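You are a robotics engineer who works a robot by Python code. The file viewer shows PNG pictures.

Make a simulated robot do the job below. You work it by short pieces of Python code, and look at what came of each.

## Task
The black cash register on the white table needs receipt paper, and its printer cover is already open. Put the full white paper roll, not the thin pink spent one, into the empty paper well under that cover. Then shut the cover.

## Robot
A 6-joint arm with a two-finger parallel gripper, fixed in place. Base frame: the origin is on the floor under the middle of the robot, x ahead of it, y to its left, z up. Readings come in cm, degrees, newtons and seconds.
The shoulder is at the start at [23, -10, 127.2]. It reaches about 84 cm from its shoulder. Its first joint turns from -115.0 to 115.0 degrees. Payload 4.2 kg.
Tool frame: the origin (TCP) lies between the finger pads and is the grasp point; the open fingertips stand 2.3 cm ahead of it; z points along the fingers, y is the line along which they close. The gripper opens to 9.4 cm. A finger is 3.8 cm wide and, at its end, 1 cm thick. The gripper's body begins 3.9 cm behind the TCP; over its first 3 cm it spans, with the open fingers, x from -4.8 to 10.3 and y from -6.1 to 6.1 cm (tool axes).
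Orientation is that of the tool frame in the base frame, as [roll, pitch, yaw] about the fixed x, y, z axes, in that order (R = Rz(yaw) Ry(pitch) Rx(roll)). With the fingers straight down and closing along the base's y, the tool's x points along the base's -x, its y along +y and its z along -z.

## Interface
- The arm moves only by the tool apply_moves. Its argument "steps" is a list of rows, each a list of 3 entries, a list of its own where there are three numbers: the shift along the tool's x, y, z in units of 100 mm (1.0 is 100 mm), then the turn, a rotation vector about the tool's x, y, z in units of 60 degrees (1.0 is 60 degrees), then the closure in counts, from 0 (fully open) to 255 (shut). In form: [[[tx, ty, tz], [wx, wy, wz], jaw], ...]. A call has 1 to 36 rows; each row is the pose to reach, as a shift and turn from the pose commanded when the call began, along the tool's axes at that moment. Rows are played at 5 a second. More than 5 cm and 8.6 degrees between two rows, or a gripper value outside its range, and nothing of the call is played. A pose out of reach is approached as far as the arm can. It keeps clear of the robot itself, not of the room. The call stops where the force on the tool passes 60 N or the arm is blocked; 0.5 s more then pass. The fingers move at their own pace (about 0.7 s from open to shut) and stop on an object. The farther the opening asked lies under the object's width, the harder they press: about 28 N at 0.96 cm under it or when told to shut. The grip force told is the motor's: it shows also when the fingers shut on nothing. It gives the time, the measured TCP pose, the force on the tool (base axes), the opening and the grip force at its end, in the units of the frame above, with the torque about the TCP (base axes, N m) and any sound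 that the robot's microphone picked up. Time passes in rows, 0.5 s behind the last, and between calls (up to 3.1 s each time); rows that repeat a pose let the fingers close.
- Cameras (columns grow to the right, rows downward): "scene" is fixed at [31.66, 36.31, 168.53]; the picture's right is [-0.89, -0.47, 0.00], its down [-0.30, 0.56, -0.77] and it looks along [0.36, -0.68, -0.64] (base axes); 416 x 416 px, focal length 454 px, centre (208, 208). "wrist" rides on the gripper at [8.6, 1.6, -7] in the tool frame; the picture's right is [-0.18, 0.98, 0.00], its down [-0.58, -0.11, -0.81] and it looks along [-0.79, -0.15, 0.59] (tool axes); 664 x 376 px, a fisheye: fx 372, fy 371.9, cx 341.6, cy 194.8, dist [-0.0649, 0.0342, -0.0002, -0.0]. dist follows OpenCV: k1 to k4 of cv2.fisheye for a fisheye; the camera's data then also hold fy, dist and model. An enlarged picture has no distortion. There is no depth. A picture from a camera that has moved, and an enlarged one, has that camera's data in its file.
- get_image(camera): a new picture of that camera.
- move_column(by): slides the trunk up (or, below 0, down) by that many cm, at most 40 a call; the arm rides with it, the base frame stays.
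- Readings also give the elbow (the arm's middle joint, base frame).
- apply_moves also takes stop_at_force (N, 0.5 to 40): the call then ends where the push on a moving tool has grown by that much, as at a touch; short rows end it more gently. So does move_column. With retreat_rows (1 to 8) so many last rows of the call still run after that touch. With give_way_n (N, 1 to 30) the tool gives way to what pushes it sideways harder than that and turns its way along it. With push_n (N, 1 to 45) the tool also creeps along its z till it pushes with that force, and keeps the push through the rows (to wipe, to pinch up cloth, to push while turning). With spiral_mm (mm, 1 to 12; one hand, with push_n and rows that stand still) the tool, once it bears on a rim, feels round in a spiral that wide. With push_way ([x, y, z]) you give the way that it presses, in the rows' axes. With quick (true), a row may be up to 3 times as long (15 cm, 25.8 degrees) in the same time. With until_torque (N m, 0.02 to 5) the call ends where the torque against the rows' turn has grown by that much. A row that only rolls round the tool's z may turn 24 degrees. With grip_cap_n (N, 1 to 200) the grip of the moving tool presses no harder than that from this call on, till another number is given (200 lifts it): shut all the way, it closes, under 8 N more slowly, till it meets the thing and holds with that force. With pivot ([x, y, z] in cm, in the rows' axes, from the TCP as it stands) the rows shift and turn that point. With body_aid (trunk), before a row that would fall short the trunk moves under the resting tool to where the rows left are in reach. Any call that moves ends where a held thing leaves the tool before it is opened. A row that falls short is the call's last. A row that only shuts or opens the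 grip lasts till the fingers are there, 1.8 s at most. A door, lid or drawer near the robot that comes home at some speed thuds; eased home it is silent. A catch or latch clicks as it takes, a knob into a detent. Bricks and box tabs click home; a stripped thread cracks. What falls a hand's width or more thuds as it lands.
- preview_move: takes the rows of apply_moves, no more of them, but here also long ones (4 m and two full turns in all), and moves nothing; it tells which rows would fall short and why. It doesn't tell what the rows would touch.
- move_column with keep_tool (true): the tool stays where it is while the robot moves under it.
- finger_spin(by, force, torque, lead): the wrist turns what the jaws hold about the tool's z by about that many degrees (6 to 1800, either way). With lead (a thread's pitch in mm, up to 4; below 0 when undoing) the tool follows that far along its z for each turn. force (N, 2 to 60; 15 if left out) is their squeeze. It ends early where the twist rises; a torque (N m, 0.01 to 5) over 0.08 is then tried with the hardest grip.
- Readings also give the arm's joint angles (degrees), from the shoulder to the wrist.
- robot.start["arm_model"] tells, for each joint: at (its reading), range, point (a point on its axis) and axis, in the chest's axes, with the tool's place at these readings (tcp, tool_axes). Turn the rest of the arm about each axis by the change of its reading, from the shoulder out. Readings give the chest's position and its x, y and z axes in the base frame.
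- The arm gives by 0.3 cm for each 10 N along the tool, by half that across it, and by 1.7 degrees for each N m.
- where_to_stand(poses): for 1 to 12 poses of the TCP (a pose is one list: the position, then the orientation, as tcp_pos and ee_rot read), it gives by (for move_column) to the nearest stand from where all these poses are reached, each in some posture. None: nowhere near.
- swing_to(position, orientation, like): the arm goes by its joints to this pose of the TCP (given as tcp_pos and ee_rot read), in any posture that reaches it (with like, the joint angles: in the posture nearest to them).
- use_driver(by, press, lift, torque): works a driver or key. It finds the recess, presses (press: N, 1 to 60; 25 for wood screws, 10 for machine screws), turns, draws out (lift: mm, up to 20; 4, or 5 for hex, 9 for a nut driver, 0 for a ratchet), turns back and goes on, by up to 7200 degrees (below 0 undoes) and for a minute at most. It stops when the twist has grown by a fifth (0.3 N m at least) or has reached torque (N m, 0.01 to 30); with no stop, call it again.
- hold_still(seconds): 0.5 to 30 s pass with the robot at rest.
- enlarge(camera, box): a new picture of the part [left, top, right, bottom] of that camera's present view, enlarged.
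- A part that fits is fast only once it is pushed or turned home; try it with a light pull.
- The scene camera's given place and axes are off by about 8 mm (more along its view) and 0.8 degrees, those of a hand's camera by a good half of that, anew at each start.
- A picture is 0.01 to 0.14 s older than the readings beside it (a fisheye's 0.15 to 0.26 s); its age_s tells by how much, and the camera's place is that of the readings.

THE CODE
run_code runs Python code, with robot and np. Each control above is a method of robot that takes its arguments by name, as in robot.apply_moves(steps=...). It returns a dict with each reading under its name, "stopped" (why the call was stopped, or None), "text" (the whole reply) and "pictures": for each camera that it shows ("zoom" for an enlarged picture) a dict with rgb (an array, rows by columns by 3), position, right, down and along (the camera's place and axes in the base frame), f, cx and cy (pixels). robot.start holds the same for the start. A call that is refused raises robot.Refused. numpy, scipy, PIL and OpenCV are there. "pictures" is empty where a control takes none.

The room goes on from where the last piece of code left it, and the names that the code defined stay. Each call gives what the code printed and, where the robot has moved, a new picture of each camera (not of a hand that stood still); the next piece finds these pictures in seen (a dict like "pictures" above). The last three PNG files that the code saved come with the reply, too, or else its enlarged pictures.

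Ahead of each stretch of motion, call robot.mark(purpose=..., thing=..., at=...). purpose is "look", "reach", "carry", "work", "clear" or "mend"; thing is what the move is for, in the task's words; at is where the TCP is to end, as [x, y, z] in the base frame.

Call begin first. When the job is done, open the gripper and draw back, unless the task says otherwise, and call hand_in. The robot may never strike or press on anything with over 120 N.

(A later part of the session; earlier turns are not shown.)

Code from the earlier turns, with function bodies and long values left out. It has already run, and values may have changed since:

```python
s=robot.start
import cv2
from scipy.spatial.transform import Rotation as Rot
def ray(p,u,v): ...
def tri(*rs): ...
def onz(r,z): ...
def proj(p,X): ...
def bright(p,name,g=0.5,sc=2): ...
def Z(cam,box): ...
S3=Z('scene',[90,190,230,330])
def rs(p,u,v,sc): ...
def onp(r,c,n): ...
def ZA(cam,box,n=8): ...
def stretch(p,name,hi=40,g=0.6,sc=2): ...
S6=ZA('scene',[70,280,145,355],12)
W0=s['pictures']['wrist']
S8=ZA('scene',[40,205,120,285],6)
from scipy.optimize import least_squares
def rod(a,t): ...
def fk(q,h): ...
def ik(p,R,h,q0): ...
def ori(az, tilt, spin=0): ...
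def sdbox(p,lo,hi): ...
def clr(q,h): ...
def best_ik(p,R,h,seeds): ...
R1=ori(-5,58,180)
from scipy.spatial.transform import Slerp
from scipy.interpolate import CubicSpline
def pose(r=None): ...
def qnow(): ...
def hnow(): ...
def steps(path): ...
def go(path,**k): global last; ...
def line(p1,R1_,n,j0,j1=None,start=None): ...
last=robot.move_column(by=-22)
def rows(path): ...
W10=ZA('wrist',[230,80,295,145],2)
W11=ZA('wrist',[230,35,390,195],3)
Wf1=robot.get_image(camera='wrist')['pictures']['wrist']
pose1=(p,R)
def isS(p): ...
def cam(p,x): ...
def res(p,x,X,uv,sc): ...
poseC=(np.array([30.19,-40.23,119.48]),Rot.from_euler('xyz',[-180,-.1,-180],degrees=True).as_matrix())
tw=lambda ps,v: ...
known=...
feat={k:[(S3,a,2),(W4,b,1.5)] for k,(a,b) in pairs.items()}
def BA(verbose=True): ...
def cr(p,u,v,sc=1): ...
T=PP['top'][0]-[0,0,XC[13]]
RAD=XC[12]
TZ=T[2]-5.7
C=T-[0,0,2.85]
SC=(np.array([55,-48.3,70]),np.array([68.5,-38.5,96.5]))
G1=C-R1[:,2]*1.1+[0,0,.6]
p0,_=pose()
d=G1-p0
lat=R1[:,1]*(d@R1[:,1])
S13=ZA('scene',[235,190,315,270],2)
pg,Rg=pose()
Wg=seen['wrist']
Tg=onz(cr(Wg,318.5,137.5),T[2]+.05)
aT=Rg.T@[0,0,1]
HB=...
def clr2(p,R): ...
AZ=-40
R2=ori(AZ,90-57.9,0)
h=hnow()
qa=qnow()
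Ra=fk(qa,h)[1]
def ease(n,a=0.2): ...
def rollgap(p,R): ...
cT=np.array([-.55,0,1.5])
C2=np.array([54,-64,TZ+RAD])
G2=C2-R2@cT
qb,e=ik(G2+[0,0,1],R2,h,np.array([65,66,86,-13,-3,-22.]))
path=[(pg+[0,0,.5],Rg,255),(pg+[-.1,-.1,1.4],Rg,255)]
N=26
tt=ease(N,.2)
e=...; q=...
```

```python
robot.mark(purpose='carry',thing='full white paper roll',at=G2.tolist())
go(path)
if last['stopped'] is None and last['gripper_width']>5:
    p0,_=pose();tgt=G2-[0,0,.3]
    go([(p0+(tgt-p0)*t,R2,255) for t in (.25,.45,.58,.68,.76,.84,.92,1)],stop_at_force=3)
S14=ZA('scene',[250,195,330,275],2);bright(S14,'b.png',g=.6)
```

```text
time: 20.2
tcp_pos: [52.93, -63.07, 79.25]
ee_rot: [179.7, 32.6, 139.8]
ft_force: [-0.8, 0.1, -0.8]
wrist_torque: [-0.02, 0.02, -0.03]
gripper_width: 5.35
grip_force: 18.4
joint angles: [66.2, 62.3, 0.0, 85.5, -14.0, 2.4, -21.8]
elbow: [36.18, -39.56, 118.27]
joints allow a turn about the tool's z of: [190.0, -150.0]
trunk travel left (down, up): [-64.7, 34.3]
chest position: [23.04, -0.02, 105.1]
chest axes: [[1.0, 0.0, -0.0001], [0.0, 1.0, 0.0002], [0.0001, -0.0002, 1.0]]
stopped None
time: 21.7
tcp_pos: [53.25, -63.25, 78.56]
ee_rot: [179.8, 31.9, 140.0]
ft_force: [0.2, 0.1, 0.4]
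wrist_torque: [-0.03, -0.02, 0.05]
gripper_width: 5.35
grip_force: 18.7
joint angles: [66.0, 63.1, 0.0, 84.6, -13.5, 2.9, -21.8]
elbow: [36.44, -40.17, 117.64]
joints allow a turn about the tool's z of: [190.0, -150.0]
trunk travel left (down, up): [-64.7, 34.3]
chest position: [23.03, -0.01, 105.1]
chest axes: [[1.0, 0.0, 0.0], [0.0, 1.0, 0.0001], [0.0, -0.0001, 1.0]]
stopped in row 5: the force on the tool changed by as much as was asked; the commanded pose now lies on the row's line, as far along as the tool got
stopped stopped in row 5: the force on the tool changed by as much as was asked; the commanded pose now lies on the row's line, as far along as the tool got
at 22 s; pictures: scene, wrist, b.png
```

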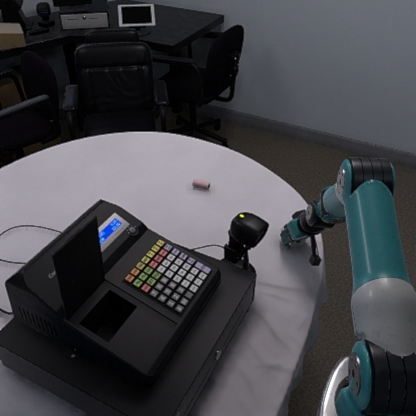

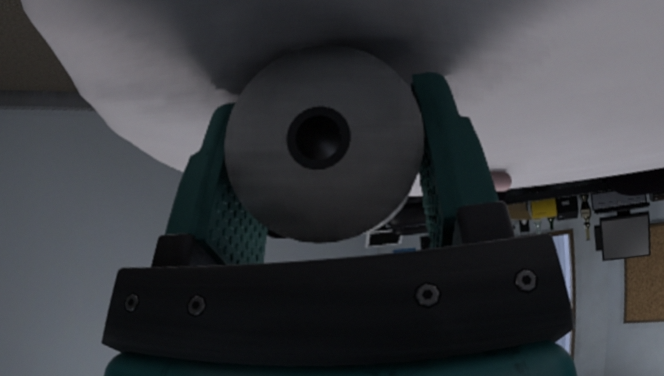

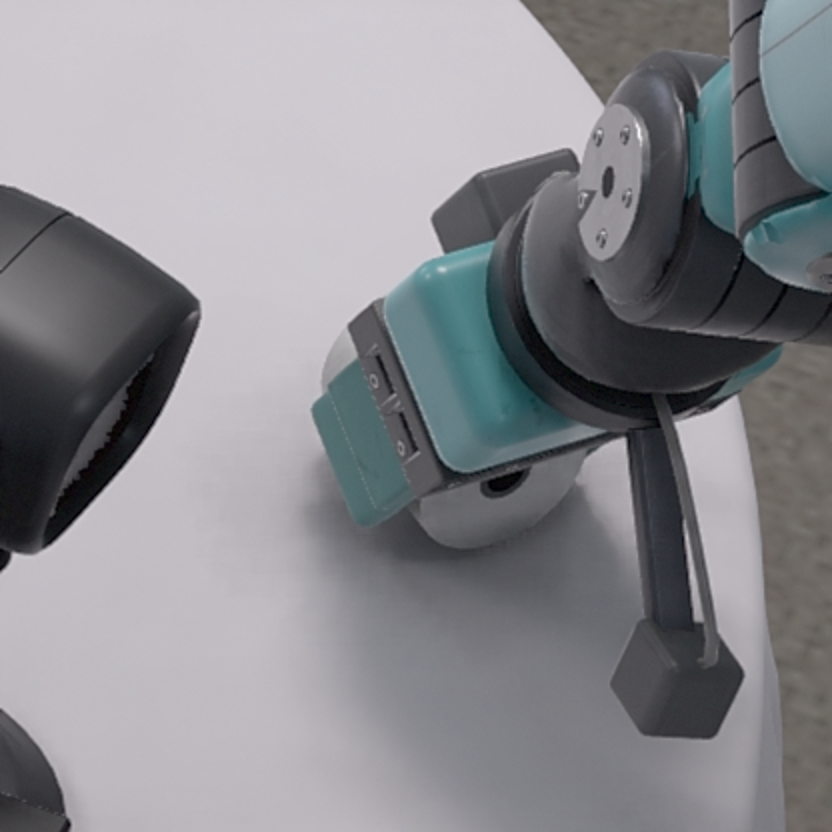

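```python
p0,R0=pose();poseL=(p0,R0)
robot.mark(purpose='clear',thing='full white paper roll',at=p0.tolist())
go([(p0,R0,j) for j in (112,98,50)])
Wa=robot.get_image(camera='wrist')['pictures']['wrist'];bright(Wa,'a.png',g=.5,sc=1)
print(p0+R0@cT,R0@aT)
```

```text
time: 22.7
tcp_pos: [52.97, -63.24, 78.46]
ee_rot: [179.8, 32.0, 139.9]
ft_force: [0.3, 0.7, 0.3]
mean force: [-0.05, 0.24, 0.2]
wrist_torque: [0.02, -0.01, 0.01]
gripper_width: 7.56
grip_force: 0.1
joint angles: [66.1, 63.2, 0.0, 84.5, -13.6, 2.9, -21.9]
elbow: [36.52, -40.25, 117.68]
joints allow a turn about the tool's z of: [190.0, -150.0]
trunk travel left (down, up): [-64.7, 34.3]
chest position: [23.04, -0.02, 105.1]
chest axes: [[1.0, 0.0, 0.0], [0.0, 1.0, 0.0002], [0.0, -0.0002, 1.0]]
stopped None
[ 54.22 -64.06  77.58] [-0.77  0.64  0.  ]
at 23 s; pictures: scene, wrist, a.png
```

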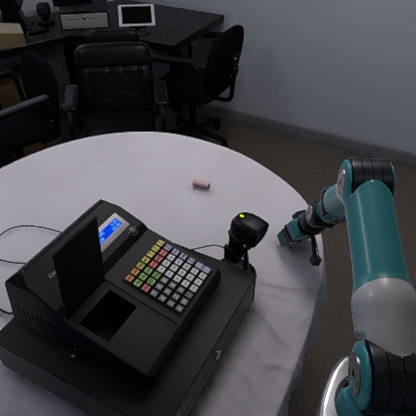

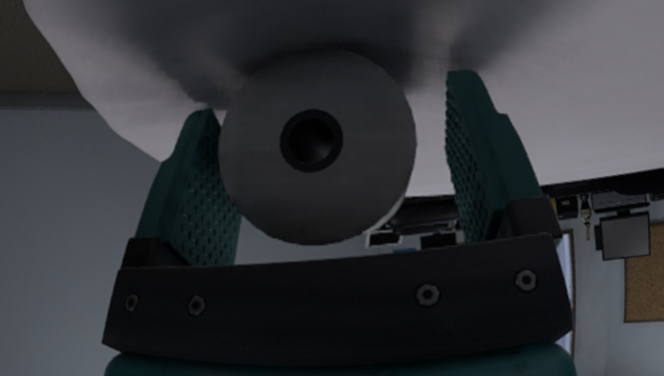

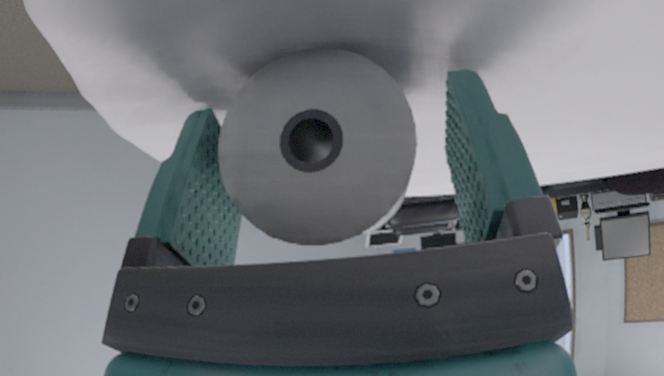

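```python
r_=robot.get_image(camera='wrist');Wb=r_['pictures']['wrist'];print(r_.get('time'))
def core(p,c,rad=45):
    g=cv2.GaussianBlur(p['rgb'].astype(np.float32).mean(2),(0,0),1.2);yy,xx=np.mgrid[:g.shape[0],:g.shape[1]]
    m=(xx-c[0])**2+(yy-c[1])**2<rad**2;ring=m&((xx-c[0])**2+(yy-c[1])**2>(rad-6)**2)
    k=m&(g<.7*np.median(g[ring]));return xx[k].mean(),yy[k].mean(),np.sqrt(k.sum()/np.pi)
print(core(last['pictures']['wrist'],(311,140)) if last['pictures'] else None,core(Wa,(311,140)),core(seen['wrist'],(311,140)),core(Wb,(311,140)))
bright(Wb,'a.png',g=.5,sc=1)
```

```text
None
None (np.float64(310.81159874608153), np.float64(140.41253918495298), np.float64(31.86547562686445)) (np.float64(310.76752190237795), np.float64(140.40018773466832), np.float64(31.895429080722444)) (np.float64(310.8172110552764), np.float64(140.38881909547737), np.float64(31.83549399034338))
at 23 s; pictures: a.png
```

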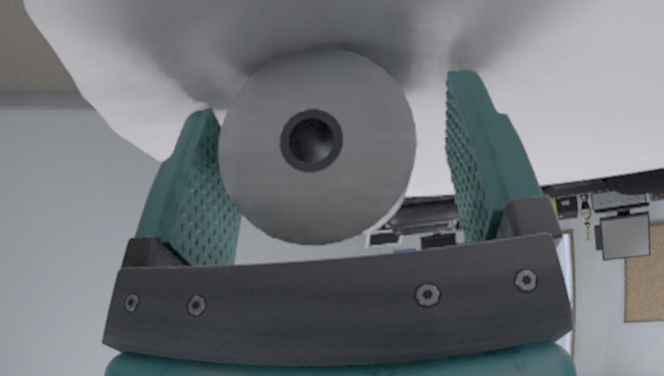

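```python
def tool_ray(p_,ps,u,v,sc=1):
    o,d=cr(p_,u,v,sc);return ps[1].T@(o-ps[0]),ps[1].T@d
for nm,uv in {'tip in':(951,141),'tip out':(1010,145),'step':(1074,226),'preclamp':(1150,384),'clamp out':(1163,386),'clamp out2':(1192,455),'clamp in':(1098,391),'carriage':(1205,565)}.items():
    print(nm,onp(tool_ray(Wf1,pose1,*uv,2),np.array([1.85,0,0]),np.array([1,0,0])))
p0,R0=pose()
C3=(p0+poseL[0])/2+R0@(cT+[0,-.18,0]);C3[2]=TZ+RAD+.05;print(C3)
R3=ori(AZ+90,0,0) 
q3,e=ik(C3+[0,0,2.4],R3,h,np.array([60,70,55,0,50,-110.]));print(q3,e)
N=18;path=[(p0+[0,0,.2],R0,0)];o0=R0.T@(C3-p0);o1=np.array([0,0,2.4]);q=qnow()
for i,t in enumerate(ease(N,.2)):
    u=(i+1)/N
    tl=32*(1-t)**1.6;sp=90*t**1.25
    R=ori(AZ,tl,-sp)
    p=C3-R@(o0+(o1-o0)*(1-(1-t)**2))+[0,0,1.6*np.sin(np.pi*u)+.2*(1-u)]
    path.append((p,R,0))
print(np.abs(path[-1][1]-R3).max())
FP=np.array([[x,y,z] for x in np.linspace(-1.9,1.9,9) for y in(-4.7,4.7) for z in np.linspace(-3.9,2.3,12)])
def fingergap(p,R,c,a):
    X=FP@R.T+p-c;al=X@a;rd=np.linalg.norm(X-np.outer(al,a),axis=1)
    return round(float(np.hypot(np.maximum(abs(al)-2.85,0),np.maximum(rd-RAD,0)).min()),2)
A3=R0@aT
for p,R,_ in path[::2]:
    q,e=ik(p,R,h,q);print(p,q.round(0),round(e,2),clr(q,h)[0],clr2(p,R),fingergap(p,R,C3,A3))
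pv=robot.preview_move(steps=rows(path));print(steps(path),pv['text'])
if steps(path)[1]<8.6 and 'every row' in pv['text'] and min(fingergap(p,R,C3,A3) for p,R,_ in path)>1 and clr(q,h)[0]>7.5:
    robot.mark(purpose='reach',thing='full white paper roll',at=path[-1][0].tolist())
    go(path)
    S15=ZA('scene',[250,195,330,275],2);bright(S15,'b.png',g=.6)
```

```text
tip in [1.85 4.74 2.23]
tip out [1.85 5.67 2.04]
step [1.85 5.99 0.1 ]
preclamp [ 1.85  6.02 -2.62]
clamp out [ 1.85  6.2  -2.67]
clamp out2 [ 1.85  6.22 -3.62]
clamp in [ 1.85  5.29 -2.62]
carriage [ 1.85  5.92 -4.9 ]
[ 53.96 -64.19  77.47]
[  60.34   73.4    50.06    0.     56.54 -110.35] 4.6293816235648276e-14
3.3306690738754696e-16
[ 52.97 -63.24  78.66] [ 66.  63.  84. -14.   3. -22.] 0.0 12.8 (6.7, 1.8) 1.9
[ 52.99 -63.28  79.31] [ 66.  62.  84. -13.   6. -23.] 0.0 12.8 (6.8, 2.9) 1.91
[ 53.07 -63.44  80.1 ] [ 65.  62.  80. -10.  15. -29.] 0.0 12.7 (7.3, 4.8) 1.65
[ 53.21 -63.64  80.77] [ 64.  63.  75.  -8.  25. -39.] 0.0 12.9 (8.2, 6.9) 1.17
[ 53.4  -63.83  81.19] [ 63.  64.  69.  -6.  35. -50.] 0.0 13.2 (8.5, 8.8) 0.94
[ 53.6  -63.98  81.34] [ 62.  66.  63.  -4.  43. -63.] 0.0 13.3 (8.4, 9.6) 0.91
[ 53.77 -64.08  81.24] [ 61.  69.  58.  -2.  49. -78.] 0.0 13.1 (8.6, 9.9) 1.0
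[ 53.9  -64.15  80.92] [ 61.  71.  53.  -1.  54. -93.] 0.0 12.5 (9.2, 9.9) 1.26
[ 53.96 -64.19  80.44] [  60.   73.   51.   -0.   57. -106.] 0.0 12.0 (10.0, 9.6) 1.69
[ 53.96 -64.19  79.87] [  60.   73.   50.    0.   57. -110.] 0.0 11.7 (10.1, 9.1) 1.85
(np.float64(0.42), np.float64(7.51)) every row is in reach
at 23 s; pictures: scene, wrist
```

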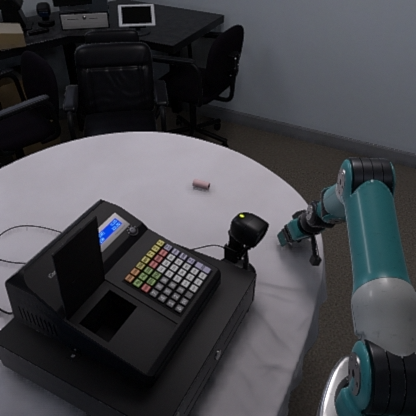

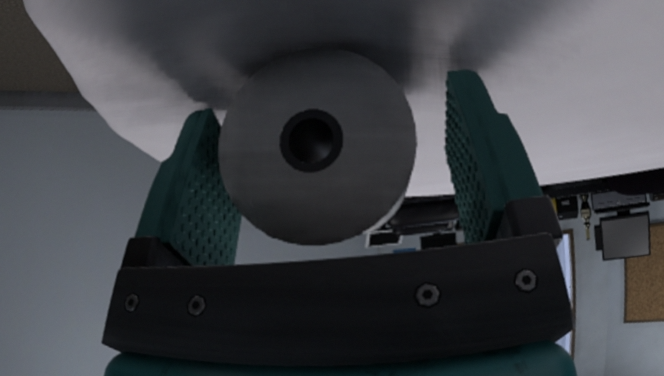

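```python
path=[(p0+[0,0,.3],R0,0)];o1=np.array([0,0,1.9])
for i,t in enumerate(ease(N,.2)):
    u=(i+1)/N
    R=ori(AZ,32*(1-t)**1.6,-90*t**1.15)
    p=C3-R@(o0+(o1-o0)*(1-(1-t)**2))+[0,0,2.9*abs(np.sin(np.pi*u))**.85+.3*(1-u)]
    path.append((p,R,0))
gaps=[fingergap(p,R,C3,A3) for p,R,_ in path];print(gaps)
pv=robot.preview_move(steps=rows(path));print(steps(path),pv['text'])
if steps(path)[1]<8.6 and 'every row' in pv['text'] and min(gaps)>1:
    robot.mark(purpose='reach',thing='full white paper roll',at=path[-1][0].tolist())
    go(path)
    S15=ZA('scene',[250,195,330,275],2);bright(S15,'b.png',g=.6)
    Wf2=robot.get_image(camera='wrist')['pictures']['wrist'];bright(Wf2,'a.png',g=.6,sc=2);pose2=pose()
```

```text
[1.9, 1.91, 1.96, 1.82, 1.57, 1.31, 1.18, 1.13, 1.13, 1.15, 1.15, 1.15, 1.16, 1.22, 1.33, 1.51, 1.7, 1.81, 1.85]
(np.float64(0.67), np.float64(7.06)) every row is in reach
time: 26.9
tcp_pos: [54.21, -64.14, 79.41]
ee_rot: [179.9, -0.2, -130.0]
ft_force: [-0.5, -0.2, -0.3]
wrist_torque: [-0.02, 0.0, -0.02]
gripper_width: 9.35
grip_force: 0.1
joint angles: [60.0, 74.0, 0.0, 49.5, 0.4, 56.5, -110.3]
elbow: [40.37, -40.06, 111.11]
joints allow a turn about the tool's z of: [280.0, -60.0]
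trunk travel left (down, up): [-64.7, 34.3]
chest position: [23.03, -0.01, 105.11]
chest axes: [[1.0, 0.0, 0.0], [0.0, 1.0, 0.0001], [0.0, -0.0001, 1.0]]
stopped None
at 27 s; pictures: scene, wrist, b.png, a.png
```

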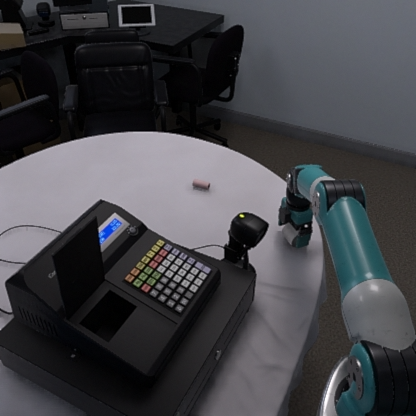

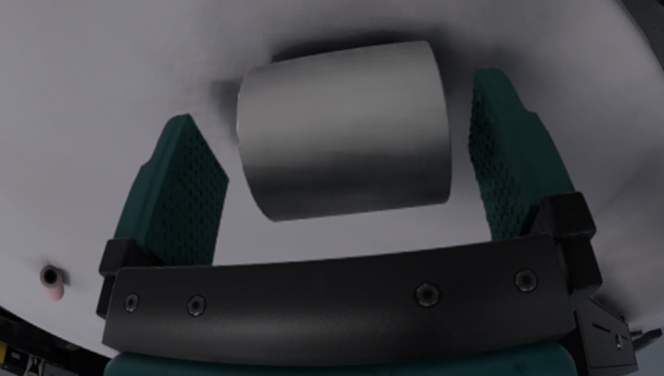

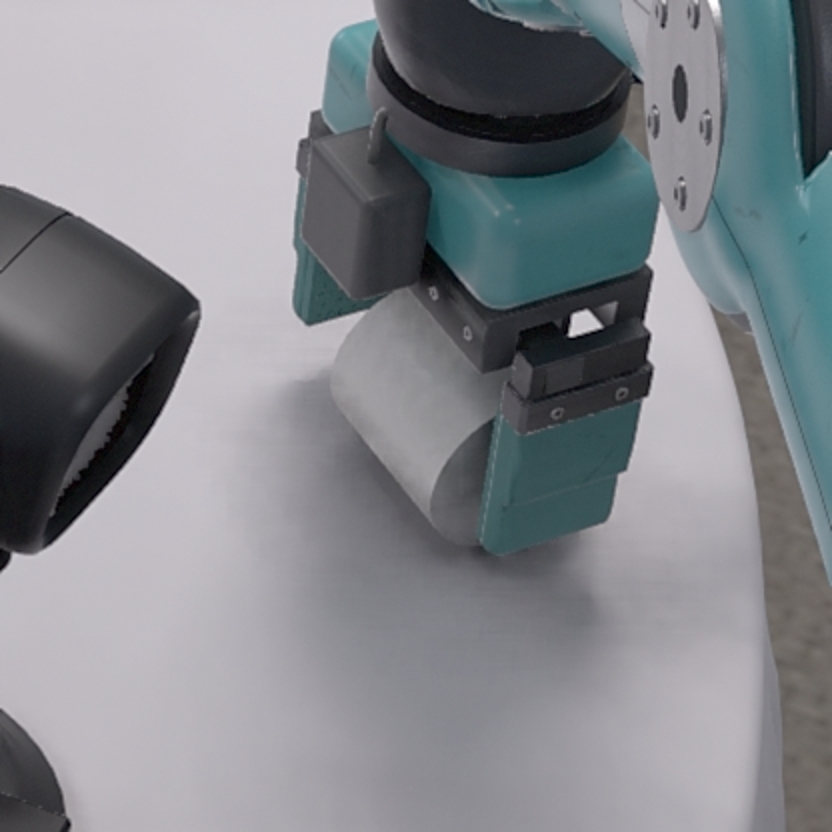

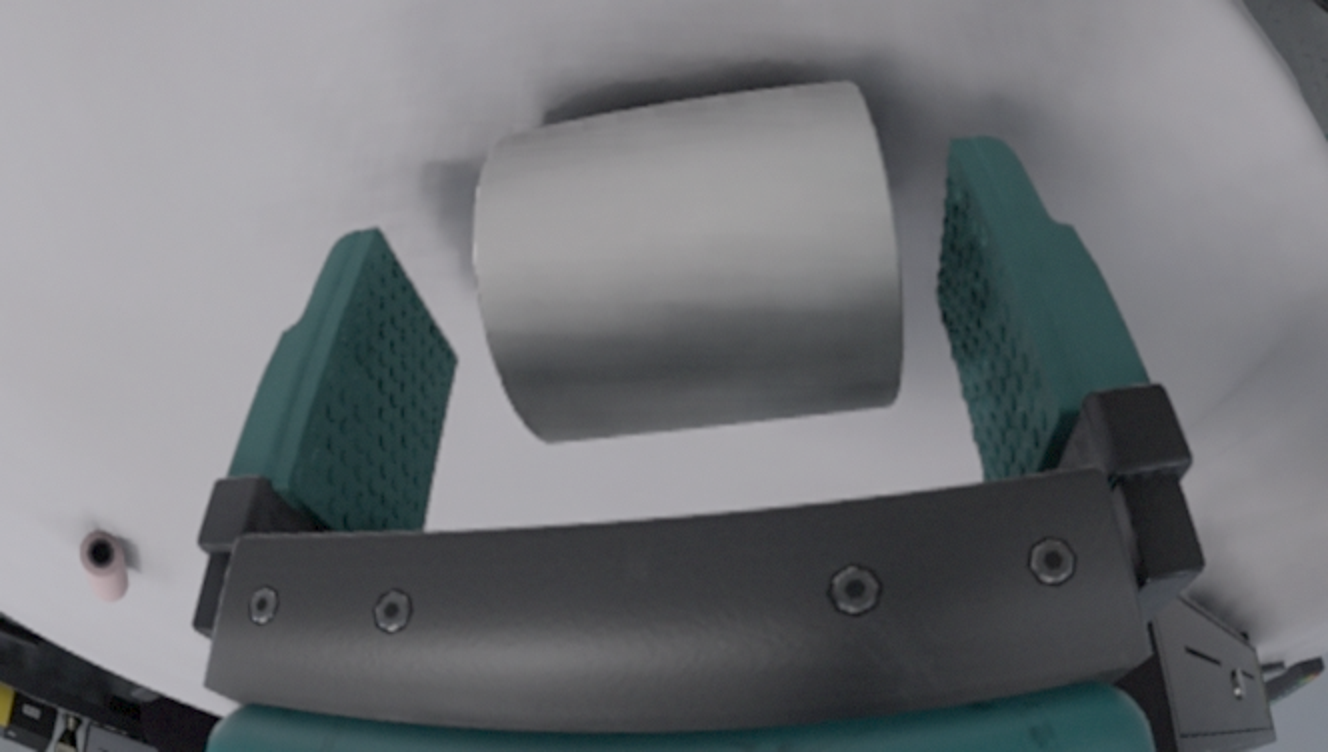

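```python
Ms=[ps[1].T@np.stack([w['right'],w['down'],w['along']],1) for w,ps in[(W0,pose(s)),(W10,poseC),(Wf1,pose1),(Wg,(pg,Rg)),(Wf2,pose2)]]
Mt=Rot.from_matrix(Ms).mean().as_matrix()
WT=dict(Wf2);WT['position']=np.array([8.6,1.6,-7.03]);WT['right'],WT['down'],WT['along']=Mt.T
def fitroll(sil,ends,x0=(0,0,1.9,0,0)):
    def f(x):
        c=x[:3];a=np.array([x[3],1,x[4]]);a/=np.linalg.norm(a);r=[]
        for uv in sil:
            o,d=cr(WT,*uv,2);m=np.cross(d,a);r.append(abs((c-o)@m)/np.linalg.norm(m)-RAD)
        for uv,sg in ends:
            e=c+a*2.85*sg;o,d=cr(WT,*uv,2);u=np.cross(a,[0,0,1.]);u/=np.linalg.norm(u);w=np.cross(u,a)
            th=np.radians(np.linspace(-125,30,600));X=e+RAD*(np.outer(np.cos(th),u)+np.outer(np.sin(th),w))-o
            D=X-np.outer(X@d,d);k=np.argmin(np.linalg.norm(D,axis=1));r.append(D[k]@a)
        return r
    r=least_squares(f,np.array(x0,float),diff_step=1e-3);return r.x,r.fun
fx,fe=fitroll([((510,137),),((680,99),),((835,81),),((560,441),),((720,425),),((885,406),)] and [(510,137),(680,99),(835,81),(560,441),(720,425),(885,406)],[((474,240),-1),((500,365),-1),((886,180),1),((903,320),1)])
print(fx,fe)
if abs(fx[0])<.7 and abs(fx[1])<.7:
    p0,R0=pose();robot.mark(purpose='reach',thing='full white paper roll',at=p0.tolist())
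    go([(p0,R0,255)])
    Wf3=robot.get_image(camera='wrist')['pictures']['wrist'];bright(Wf3,'a.png',g=.6,sc=2);pose3=pose()
```

```text
[ 0.07  0.55  2.07  0.04 -0.02] [-0.    0.04 -0.02  0.    0.01  0.    0.02 -0.03  0.    0.01]
time: 29.0
tcp_pos: [54.18, -64.14, 79.45]
ee_rot: [179.9, -0.2, -130.0]
ft_force: [-0.2, -0.5, 0.6]
mean force: [-0.05, 0.02, 0.34]
wrist_torque: [-0.05, 0.02, 0.0]
gripper_width: 5.72
grip_force: 17.3
joint angles: [60.0, 73.9, 0.0, 49.7, 0.3, 56.3, -110.3]
elbow: [40.49, -40.07, 111.46]
joints allow a turn about the tool's z of: [280.0, -60.0]
trunk travel left (down, up): [-64.7, 34.3]
chest position: [23.03, -0.02, 105.1]
chest axes: [[1.0, 0.0, 0.0], [0.0, 1.0, 0.0001], [0.0, -0.0001, 1.0]]
stopped None
at 29 s; pictures: scene, wrist, a.png
```

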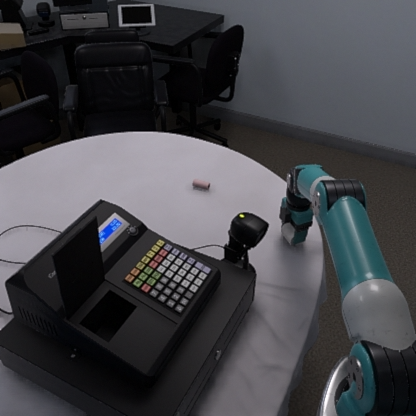

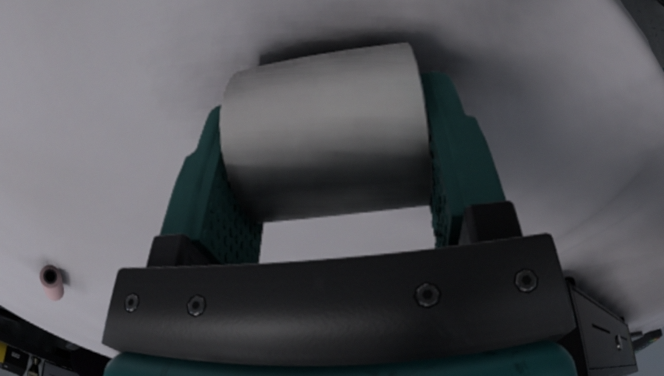

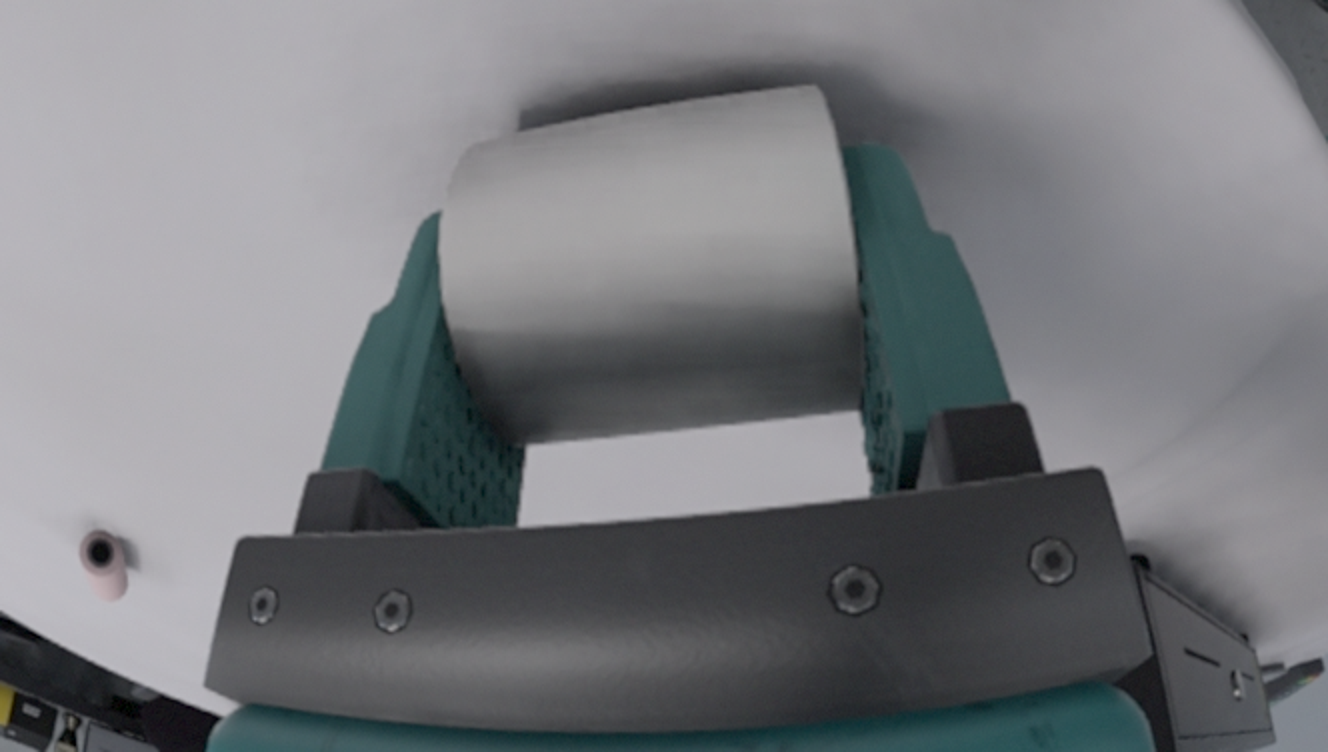

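```python
fx,fe=fitroll([(480,143),(650,105),(805,86),(535,442),(700,427),(850,410)],[((439,240),-1),((465,365),-1),((846,180),1),((861,320),1)]);print(fx,fe)
cT=np.array([fx[0],0,2.03]);aT=np.array([0,1.,0])
known+=[(S15,(500,556),2,tw(pose2,[-1.88,5.6,2.3]),.15),(S15,(608,521),2,tw(pose2,[1.88,5.6,2.3]),.15),(S15,(308,326),2,tw(pose2,[-1.88,-4.72,2.3]),.15)]
feat['wFR']=[]
del feat['wFR']
XC,PP,rr=BA()
def well():
    c0=(PP['wFL'][0]+PP['wBL'][0])/2;n=np.array([-np.sin(np.radians(14)),0,np.cos(np.radians(14))])
    return np.array([onp(cr(S6,*uv,2),c0,n) for uv in[(439,105),(747,295),(428,695),(99,483)]])
WL=well();print(WL,WL.mean(0))
R4=ori(0,14,0)
def wproj(X,p,R): return proj(cam(WT,XC),(np.atleast_2d(X)-p)@R)
for pp in([69,-5.6,100],[70,-5.6,100],[70,-5.6,99]): print(pp,wproj(WL,np.array(pp),R4).round(0).tolist())
PRE4=np.array([69.5,-5.6,100.])
def spline(pts,n,a=.2):
    pts=np.array(pts,float);d=np.r_[0,np.cumsum(np.linalg.norm(np.diff(pts,axis=0),axis=1))]
    cs=CubicSpline(d,pts,bc_type='natural');u=np.linspace(0,d[-1],600);X=cs(u);L=np.r_[0,np.cumsum(np.linalg.norm(np.diff(X,axis=0),axis=1))]
    t=ease(n,a);return cs(np.interp(t*L[-1],L,u)),t
p0,R0=pose()
X,t=spline([p0,p0+[-.1,0,6],[53.5,-62.5,98],[54,-53,106.5],[57,-37,108],[63.5,-17,104.5],PRE4],32)
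sl=Slerp([0,1],Rot.from_matrix([R0,R4]))
path=[(x,sl(np.clip((u-.05)/.9,0,1)).as_matrix(),255) for x,u in zip(X,t)]
q=qnow()
for p,R,_ in path[1::2]:
    q,e=ik(p,R,h,q);print(p,q.round(0),round(e,2),clr(q,h)[0],clr2(p,R),round(float(sdbox(p+R@cT,*SC))-4.5,1))
print(steps(path),robot.preview_move(steps=rows(path))['text'])
```

```text
[ 0.03 -0.03  2.11  0.03 -0.02] [-0.01  0.03 -0.02 -0.    0.02  0.    0.05 -0.04 -0.02  0.02]
cost 24.48889853564848 cams [ 0.59  0.25 -0.5   0.68  0.81 -0.61  0.45  0.6  -0.35  0.05 -0.05  0.14
  2.7   0.05] sd [0.12 0.2  0.22 0.53 0.29 0.52 0.09 0.1  0.12 0.05 0.05 0.08 0.01 0.08]
[[ 78.59 -10.52  93.67]
 [ 71.68 -10.6   91.95]
 [ 71.57  -0.66  91.92]
 [ 78.53  -0.58  93.65]] [75.09 -5.59 92.8 ]
[69, -5.6, 100] [[283.0, 162.0], [242.0, 70.0], [442.0, 40.0], [443.0, 142.0]]
[70, -5.6, 100] [[278.0, 154.0], [235.0, 58.0], [443.0, 25.0], [444.0, 134.0]]
[70, -5.6, 99] [[277.0, 169.0], [232.0, 73.0], [448.0, 39.0], [447.0, 149.0]]
[ 54.17 -64.14  80.47] [  60.   73.   50.    0.   57. -110.] 0.0 11.8 (10.1, 9.6) 11.4
[ 54.13 -64.13  83.52] [  60.   69.   52.    0.   59. -110.] 0.0 13.6 (10.1, 12.7) 11.4
[ 53.95 -64.15  88.6 ] [  61.   64.   53.   -2.   63. -106.] 0.0 16.2 (10.1, 17.7) 11.4
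[ 53.61 -63.51  95.05] [ 62.  58.  54.  -5.  68. -99.] 0.0 18.0 (9.7, 24.1) 10.8
[ 53.47 -60.69 100.85] [ 61.  49.  61.  -9.  69. -91.] 0.0 19.7 (10.6, 29.8) 8.2
[ 53.72 -55.8  105.08] [ 59.  38.  72. -12.  68. -82.] 0.0 20.8 (12.8, 33.9) 5.5
[ 54.42 -49.84 107.53] [ 56.  29.  84. -13.  64. -73.] 0.0 21.8 (15.1, 36.2) 4.6
[ 55.55 -43.48 108.27] [ 50.  22.  95. -13.  60. -64.] 0.0 22.4 (15.6, 36.9) 5.3
[ 56.97 -37.14 108.01] [ 44.  16. 104. -12.  55. -54.] 0.0 22.1 (15.1, 36.6) 5.1
[ 58.59 -30.87 107.38] [ 35.  12. 110. -10.  50. -43.] 0.0 22.7 (14.4, 35.7) 7.2
[ 60.48 -24.72 106.41] [ 26.  11. 115.  -8.  45. -32.] 0.0 24.5 (15.1, 34.5) 11.4
[ 62.73 -18.77 105.03] [ 15.  12. 117.  -5.  40. -19.] 0.0 27.3 (17.7, 32.9) 16.3
[ 65.37 -13.13 103.15] [  5.  15. 116.  -2.  36.  -7.] 0.0 30.5 (21.5, 30.7) 21.3
[ 67.63  -8.92 101.44] [ -2.  19. 113.   0.  33.   1.] 0.0 33.3 (24.8, 28.8) 25.2
[ 69.03  -6.43 100.36] [ -5.  22. 111.   1.  33.   4.] 0.0 35.1 (26.9, 27.8) 27.6
[ 69.5  -5.6 100. ] [ -6.  23. 110.   2.  33.   5.] 0.0 35.7 (27.6, 27.4) 28.5
(np.float64(3.25), np.float64(2.25)) every row is in reach
at 29 s; pictures: scene, wrist
```

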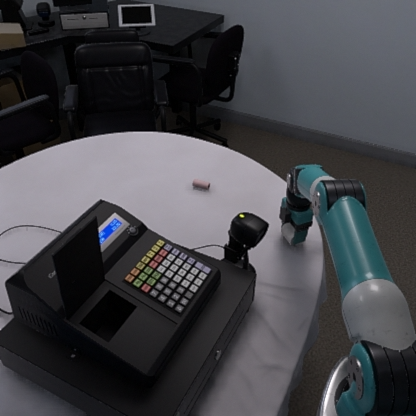

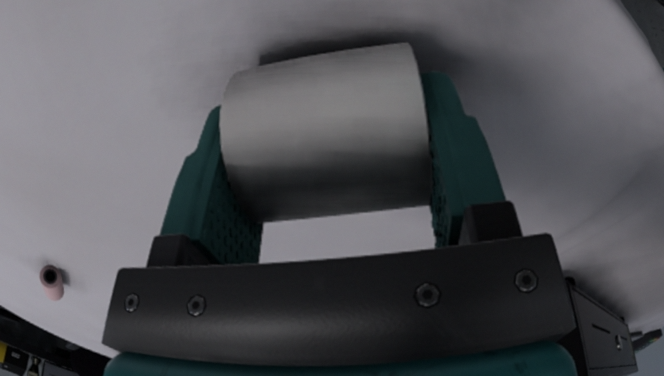

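```python
PRE4=np.array([70.3,-5.6,100.2])
X,t=spline([p0,p0+[-.1,0,6],[53.5,-62.5,98],[54,-53,106.5],[57,-37,108],[64,-17,104.5],PRE4],30)
path=[(x,sl(np.clip((u-.05)/.9,0,1)).as_matrix(),255) for x,u in zip(X,t)]
robot.mark(purpose='carry',thing='full white paper roll',at=PRE4.tolist())
go(path);pose4=pose()
def IA(camn,n=6):
    ps=[robot.get_image(camera=camn)['pictures'][camn] for _ in range(n)]
    p=dict(ps[-1]);p['rgb']=np.mean([q['rgb'].astype(float) for q in ps],0);return p
Wf4=IA('wrist');bright(Wf4,'a.png',g=.5,sc=2)
S16=ZA('scene',[70,245,190,365],6);bright(S16,'b.png',g=.5)
print(wproj(WL,*pose4)*2)
```

```text
time: 35.5
tcp_pos: [70.44, -5.52, 100.22]
ee_rot: [179.9, 13.9, -180.0]
ft_force: [0.3, 0.4, -0.6]
wrist_torque: [-0.01, 0.01, 0.03]
gripper_width: 5.72
grip_force: 17.0
joint angles: [-6.1, 24.5, 0.0, 107.5, 1.7, 34.1, 4.8]
elbow: [40.58, -8.08, 135.32]
joints allow a turn about the tool's z of: [160.0, -170.0]
trunk travel left (down, up): [-64.7, 34.3]
chest position: [23.04, -0.0, 105.1]
chest axes: [[1.0, 0.0, -0.0001], [0.0, 1.0, 0.0], [0.0001, 0.0, 1.0]]
stopped None
[[548.17 296.15]
 [460.85  99.23]
 [880.48  29.83]
 [884.82 253.84]]
at 35 s; pictures: scene, wrist, a.png, b.png
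```

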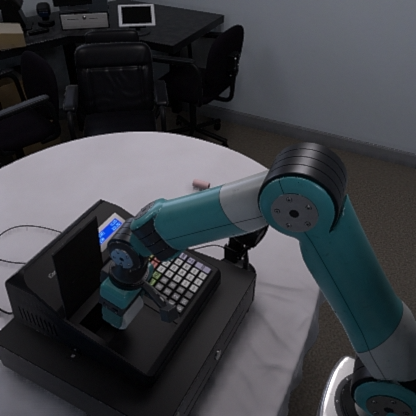

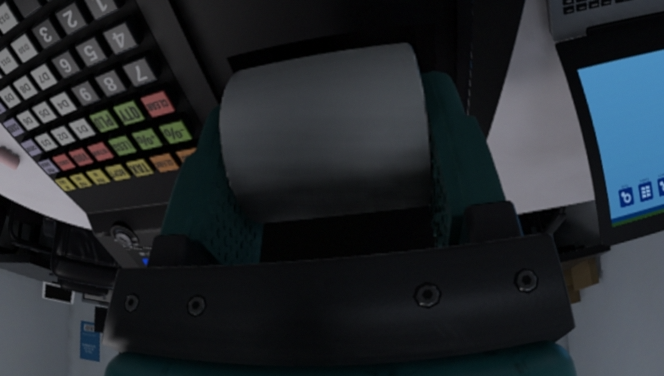

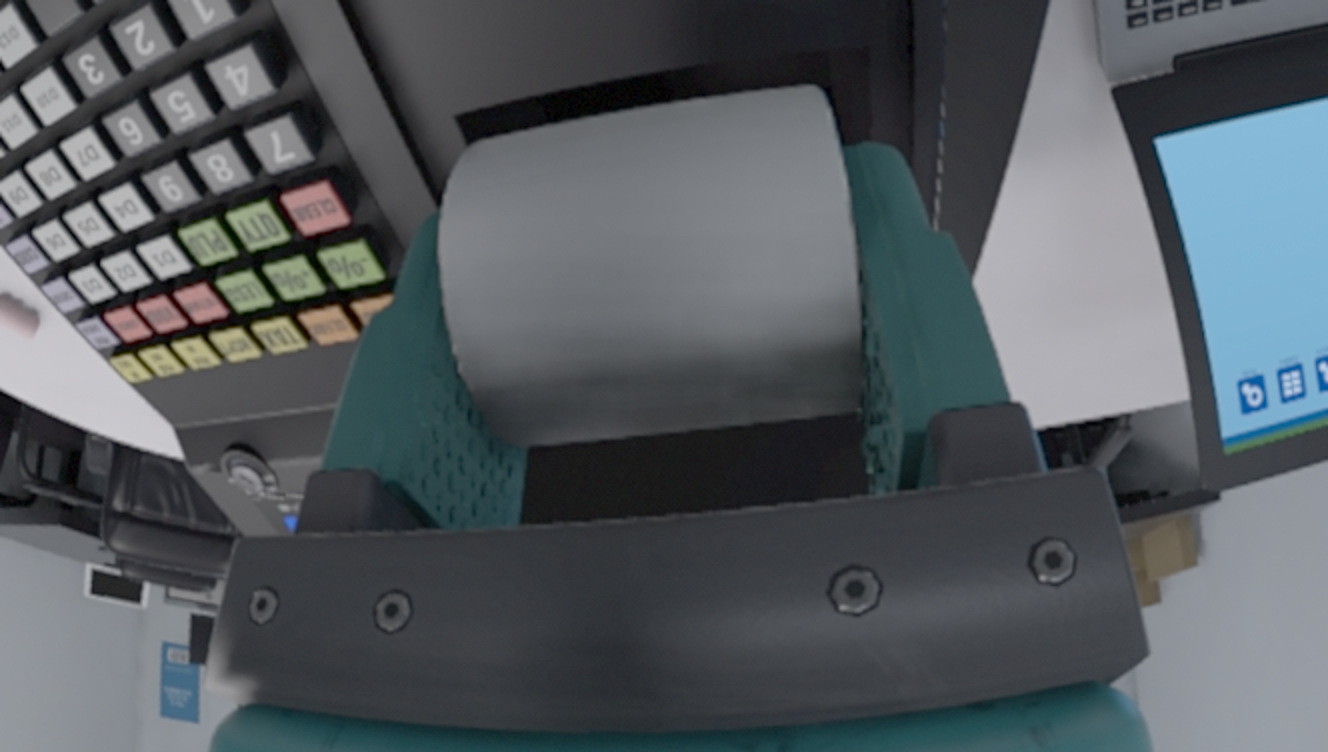

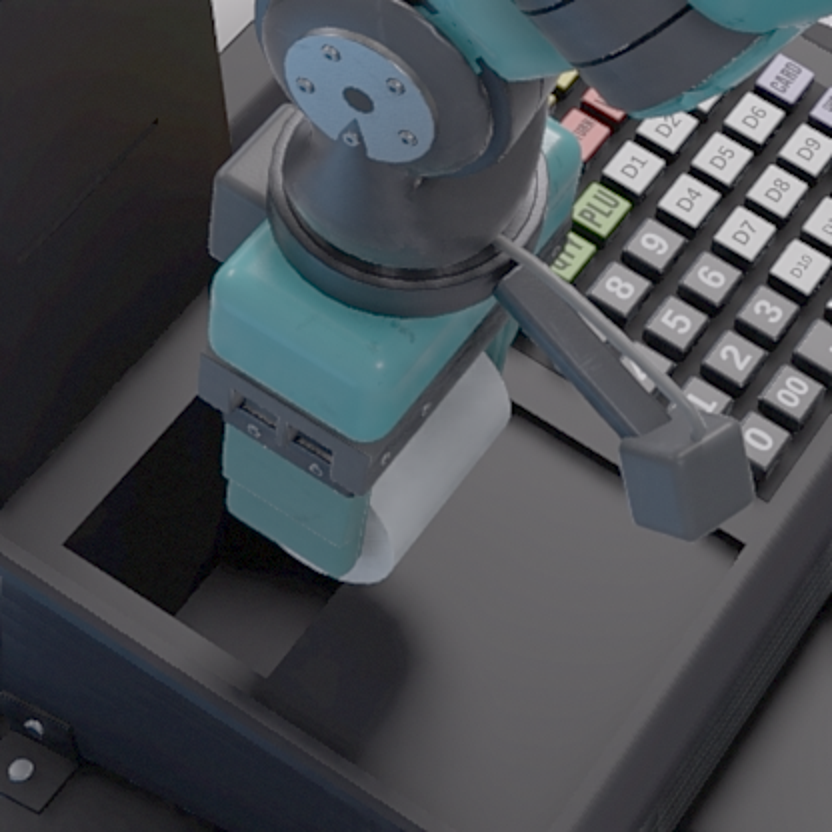

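```python
W14=ZA('wrist',[205,0,465,130],8);stretch(W14,'a.png',hi=50,g=.7,sc=2)
W15=ZA('wrist',[40,20,200,180],3);bright(W15,'b.png',g=.6,sc=1.5)
print(W14['rgb'].shape)
```

```text
(664, 664, 3)
at 35 s; pictures: a.png, b.png
```

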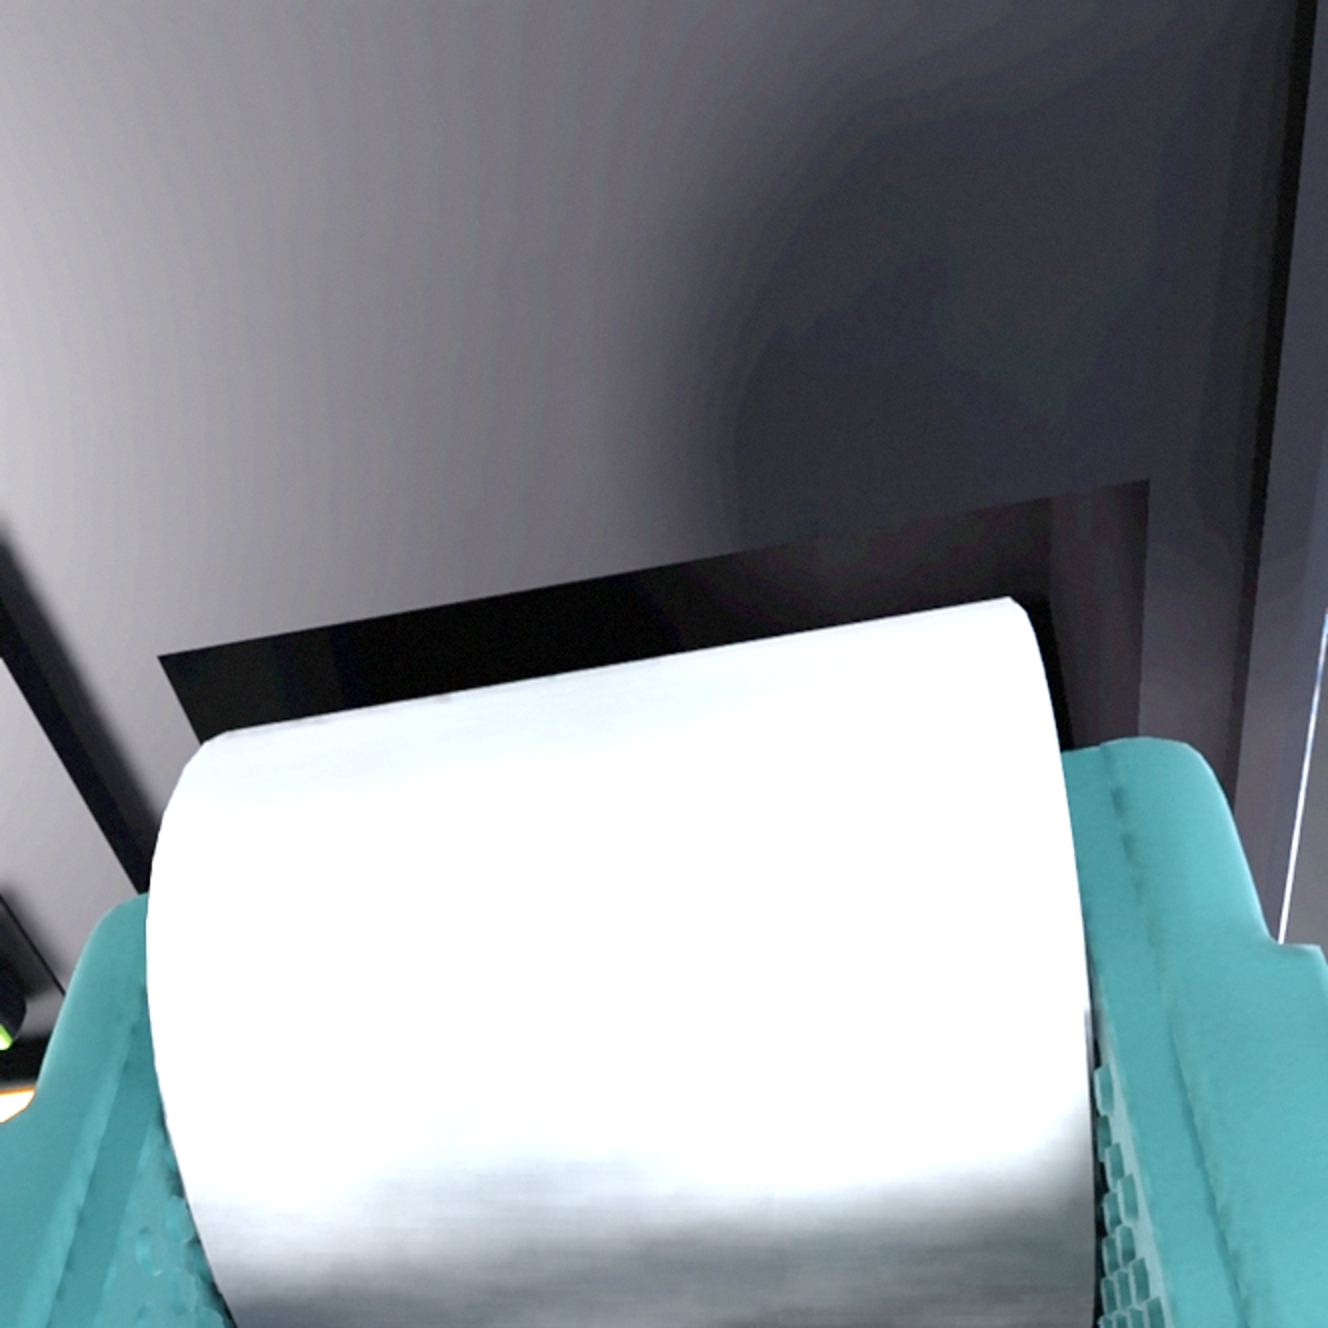

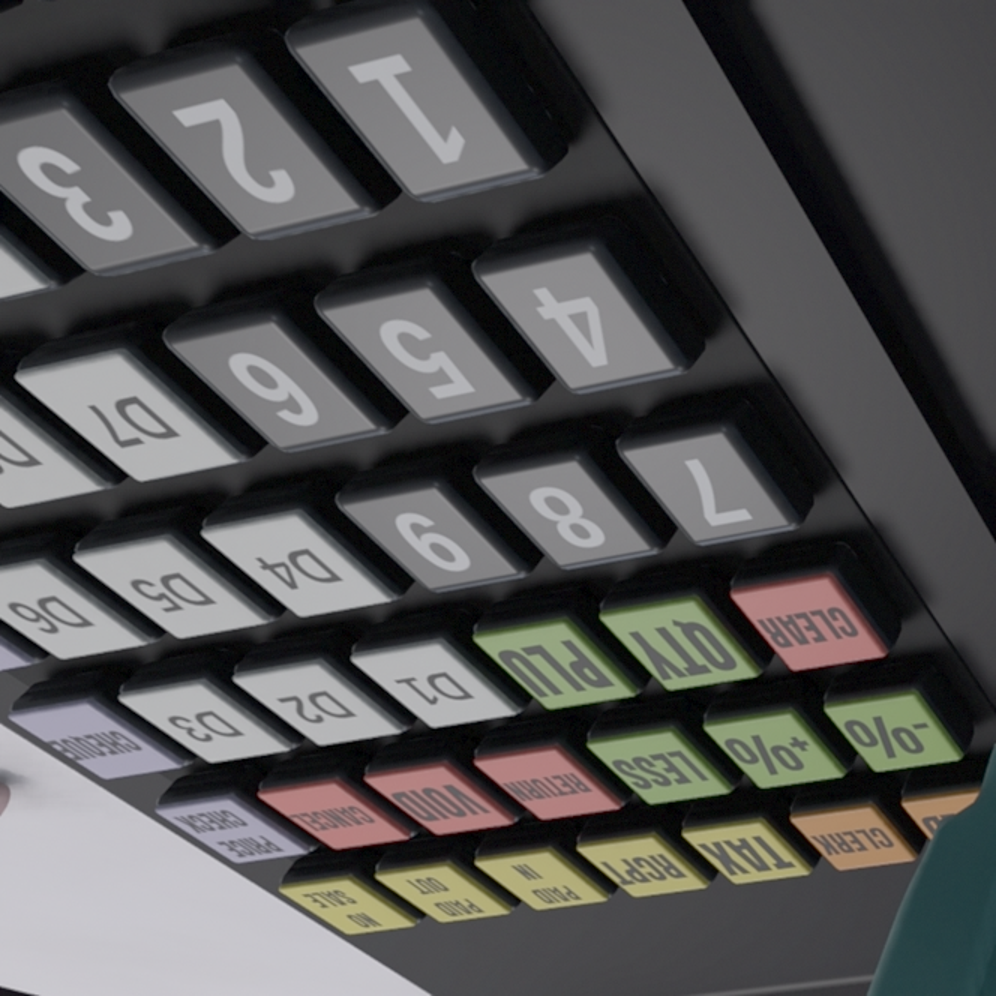

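```python
feat['wFL'].append((W14,(1149,479),2))
feat['wFR']=[(S6,(747,295),2),(W14,(158,656),2)]
for k,uv in {'nosale':(350,905),'paidout':(443,894),'paidin':(543,880),'cancel':(338,817),'void':(440,803),'D3':(205,724),'D2':(318,706),'cheque':(98,741),'price':(235,830)}.items(): feat[k].append((W15,uv,1.5))
feat['clear']=[(S3,(332,581),2),(W15,(810,625),1.5)]
feat['k8']=[(S3,(411,573),2),(W15,(566,517),1.5)]
feat['k5']=[(S3,(461,603),2),(W15,(424,358),1.5)]
known+=[(S16,(227,511),2,tw(pose4,[-1.88,3.75,2.3]),.15),(S16,(337,578),2,tw(pose4,[1.88,3.75,2.3]),.15)]
XC,PP,rr=BA()
for k in('wFL','wFR','wBL','recessFR'):print(k,*PP[k])
WL=well();print(WL,WL.mean(0));print(wproj(WL,*pose4)*2)
print('cam in tool',pose4[1].T@(W14['position']-pose4[0]))
print('floor',onp(cr(S6,345,522,2),WL[3],np.array([1,0,0])), onp(cr(W14,1050,600,2),WL[3],np.array([1,0,0])))
```

```text
cost 31.505503821533487 cams [ 0.5   0.27 -0.03  0.72  0.37 -0.33  0.29  0.31 -0.06  0.18 -0.1   0.09
  2.7   0.06] sd [0.11 0.11 0.09 0.23 0.21 0.18 0.06 0.07 0.08 0.05 0.04 0.09 0.02 0.08]
wFL [71.83 -0.97 92.26] [0.13 0.05 0.14]
wFR [ 71.95 -10.98  92.14] [0.25 0.18 0.3 ]
wBL [78.82 -0.95 93.98] [0.15 0.08 0.15]
recessFR [ 62.95 -12.14  90.49] [0.11 0.07 0.14]
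[[ 78.78 -10.85  93.98]
 [ 71.87 -10.87  92.26]
 [ 71.84  -0.96  92.25]
 [ 78.79  -0.94  93.98]] [75.32 -5.9  93.12]
[[538.63 310.11]
 [449.39 117.84]
 [866.38  46.91]
 [872.45 268.  ]]
cam in tool [ 8.68  1.48 -7.18]
floor [78.79 -6.22 86.45] [78.79 -0.96 86.53]
at 35 s; pictures: none, as the robot has not moved
```

```python
ey=np.array([0,1.,0])
print('cover',onp(cr(S8,591,119,2),np.array([0,-12.0,0]),ey),onp(cr(S8,134,529,2),np.array([0,0.2,0]),ey),onp(cr(S8,118,523,2),np.array([0,0.2,0]),ey))
C4=np.array([75.3,-5.83,86.47+RAD]);G4=C4-R4@cT;p0,R0=pose()
X,t=spline([p0,[72.6,-5.68,100.0],[74.3,-5.8,99.1],[G4[0],G4[1],97.6]],7,a=.01)
path=[(x,R4,255) for x in X]+[(np.array([G4[0],G4[1],z]),R4,255) for z in list(np.linspace(97,G4[2]+.7,7))+list(G4[2]+np.array([.45,.25,.1,-.05,-.2,-.35,-.5,-.65]))]
print(G4,robot.preview_move(steps=rows(path))['text'])
robot.mark(purpose='carry',thing='full white paper roll',at=G4.tolist())
go(path,stop_at_force=3);pose5=pose()
Wf5=IA('wrist');bright(Wf5,'a.png',g=.5,sc=2)
S17=ZA('scene',[50,245,170,365],6);bright(S17,'b.png',g=.5)
```

```text
cover [ 79.46 -12.   113.21] [ 79.01   0.2  113.78] [ 79.36   0.2  113.75]
[74.84 -5.83 91.15] every row is in reach
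time: 42.3
tcp_pos: [74.88, -6.04, 91.12]
ee_rot: [-180.0, 13.9, -180.0]
ft_force: [-0.1, -0.3, 1.8]
wrist_torque: [-0.03, 0.01, 0.01]
gripper_width: 5.72
grip_force: 17.2
joint angles: [-4.9, 39.7, 0.0, 100.7, 1.2, 25.7, 4.1]
elbow: [48.06, -7.89, 129.85]
joints allow a turn about the tool's z of: [160.0, -170.0]
trunk travel left (down, up): [-64.7, 34.3]
chest position: [23.03, -0.01, 105.1]
chest axes: [[1.0, 0.0, 0.0], [0.0, 1.0, 0.0], [0.0, 0.0, 1.0]]
stopped in row 22: the force on the tool changed by as much as was asked; the commanded pose now lies on the row's line, as far along as the tool got
stopped stopped in row 22: the force on the tool changed by as much as was asked; the commanded pose now lies on the row's line, as far along as the tool got
at 42 s; pictures: scene, wrist, a.png, b.png
```

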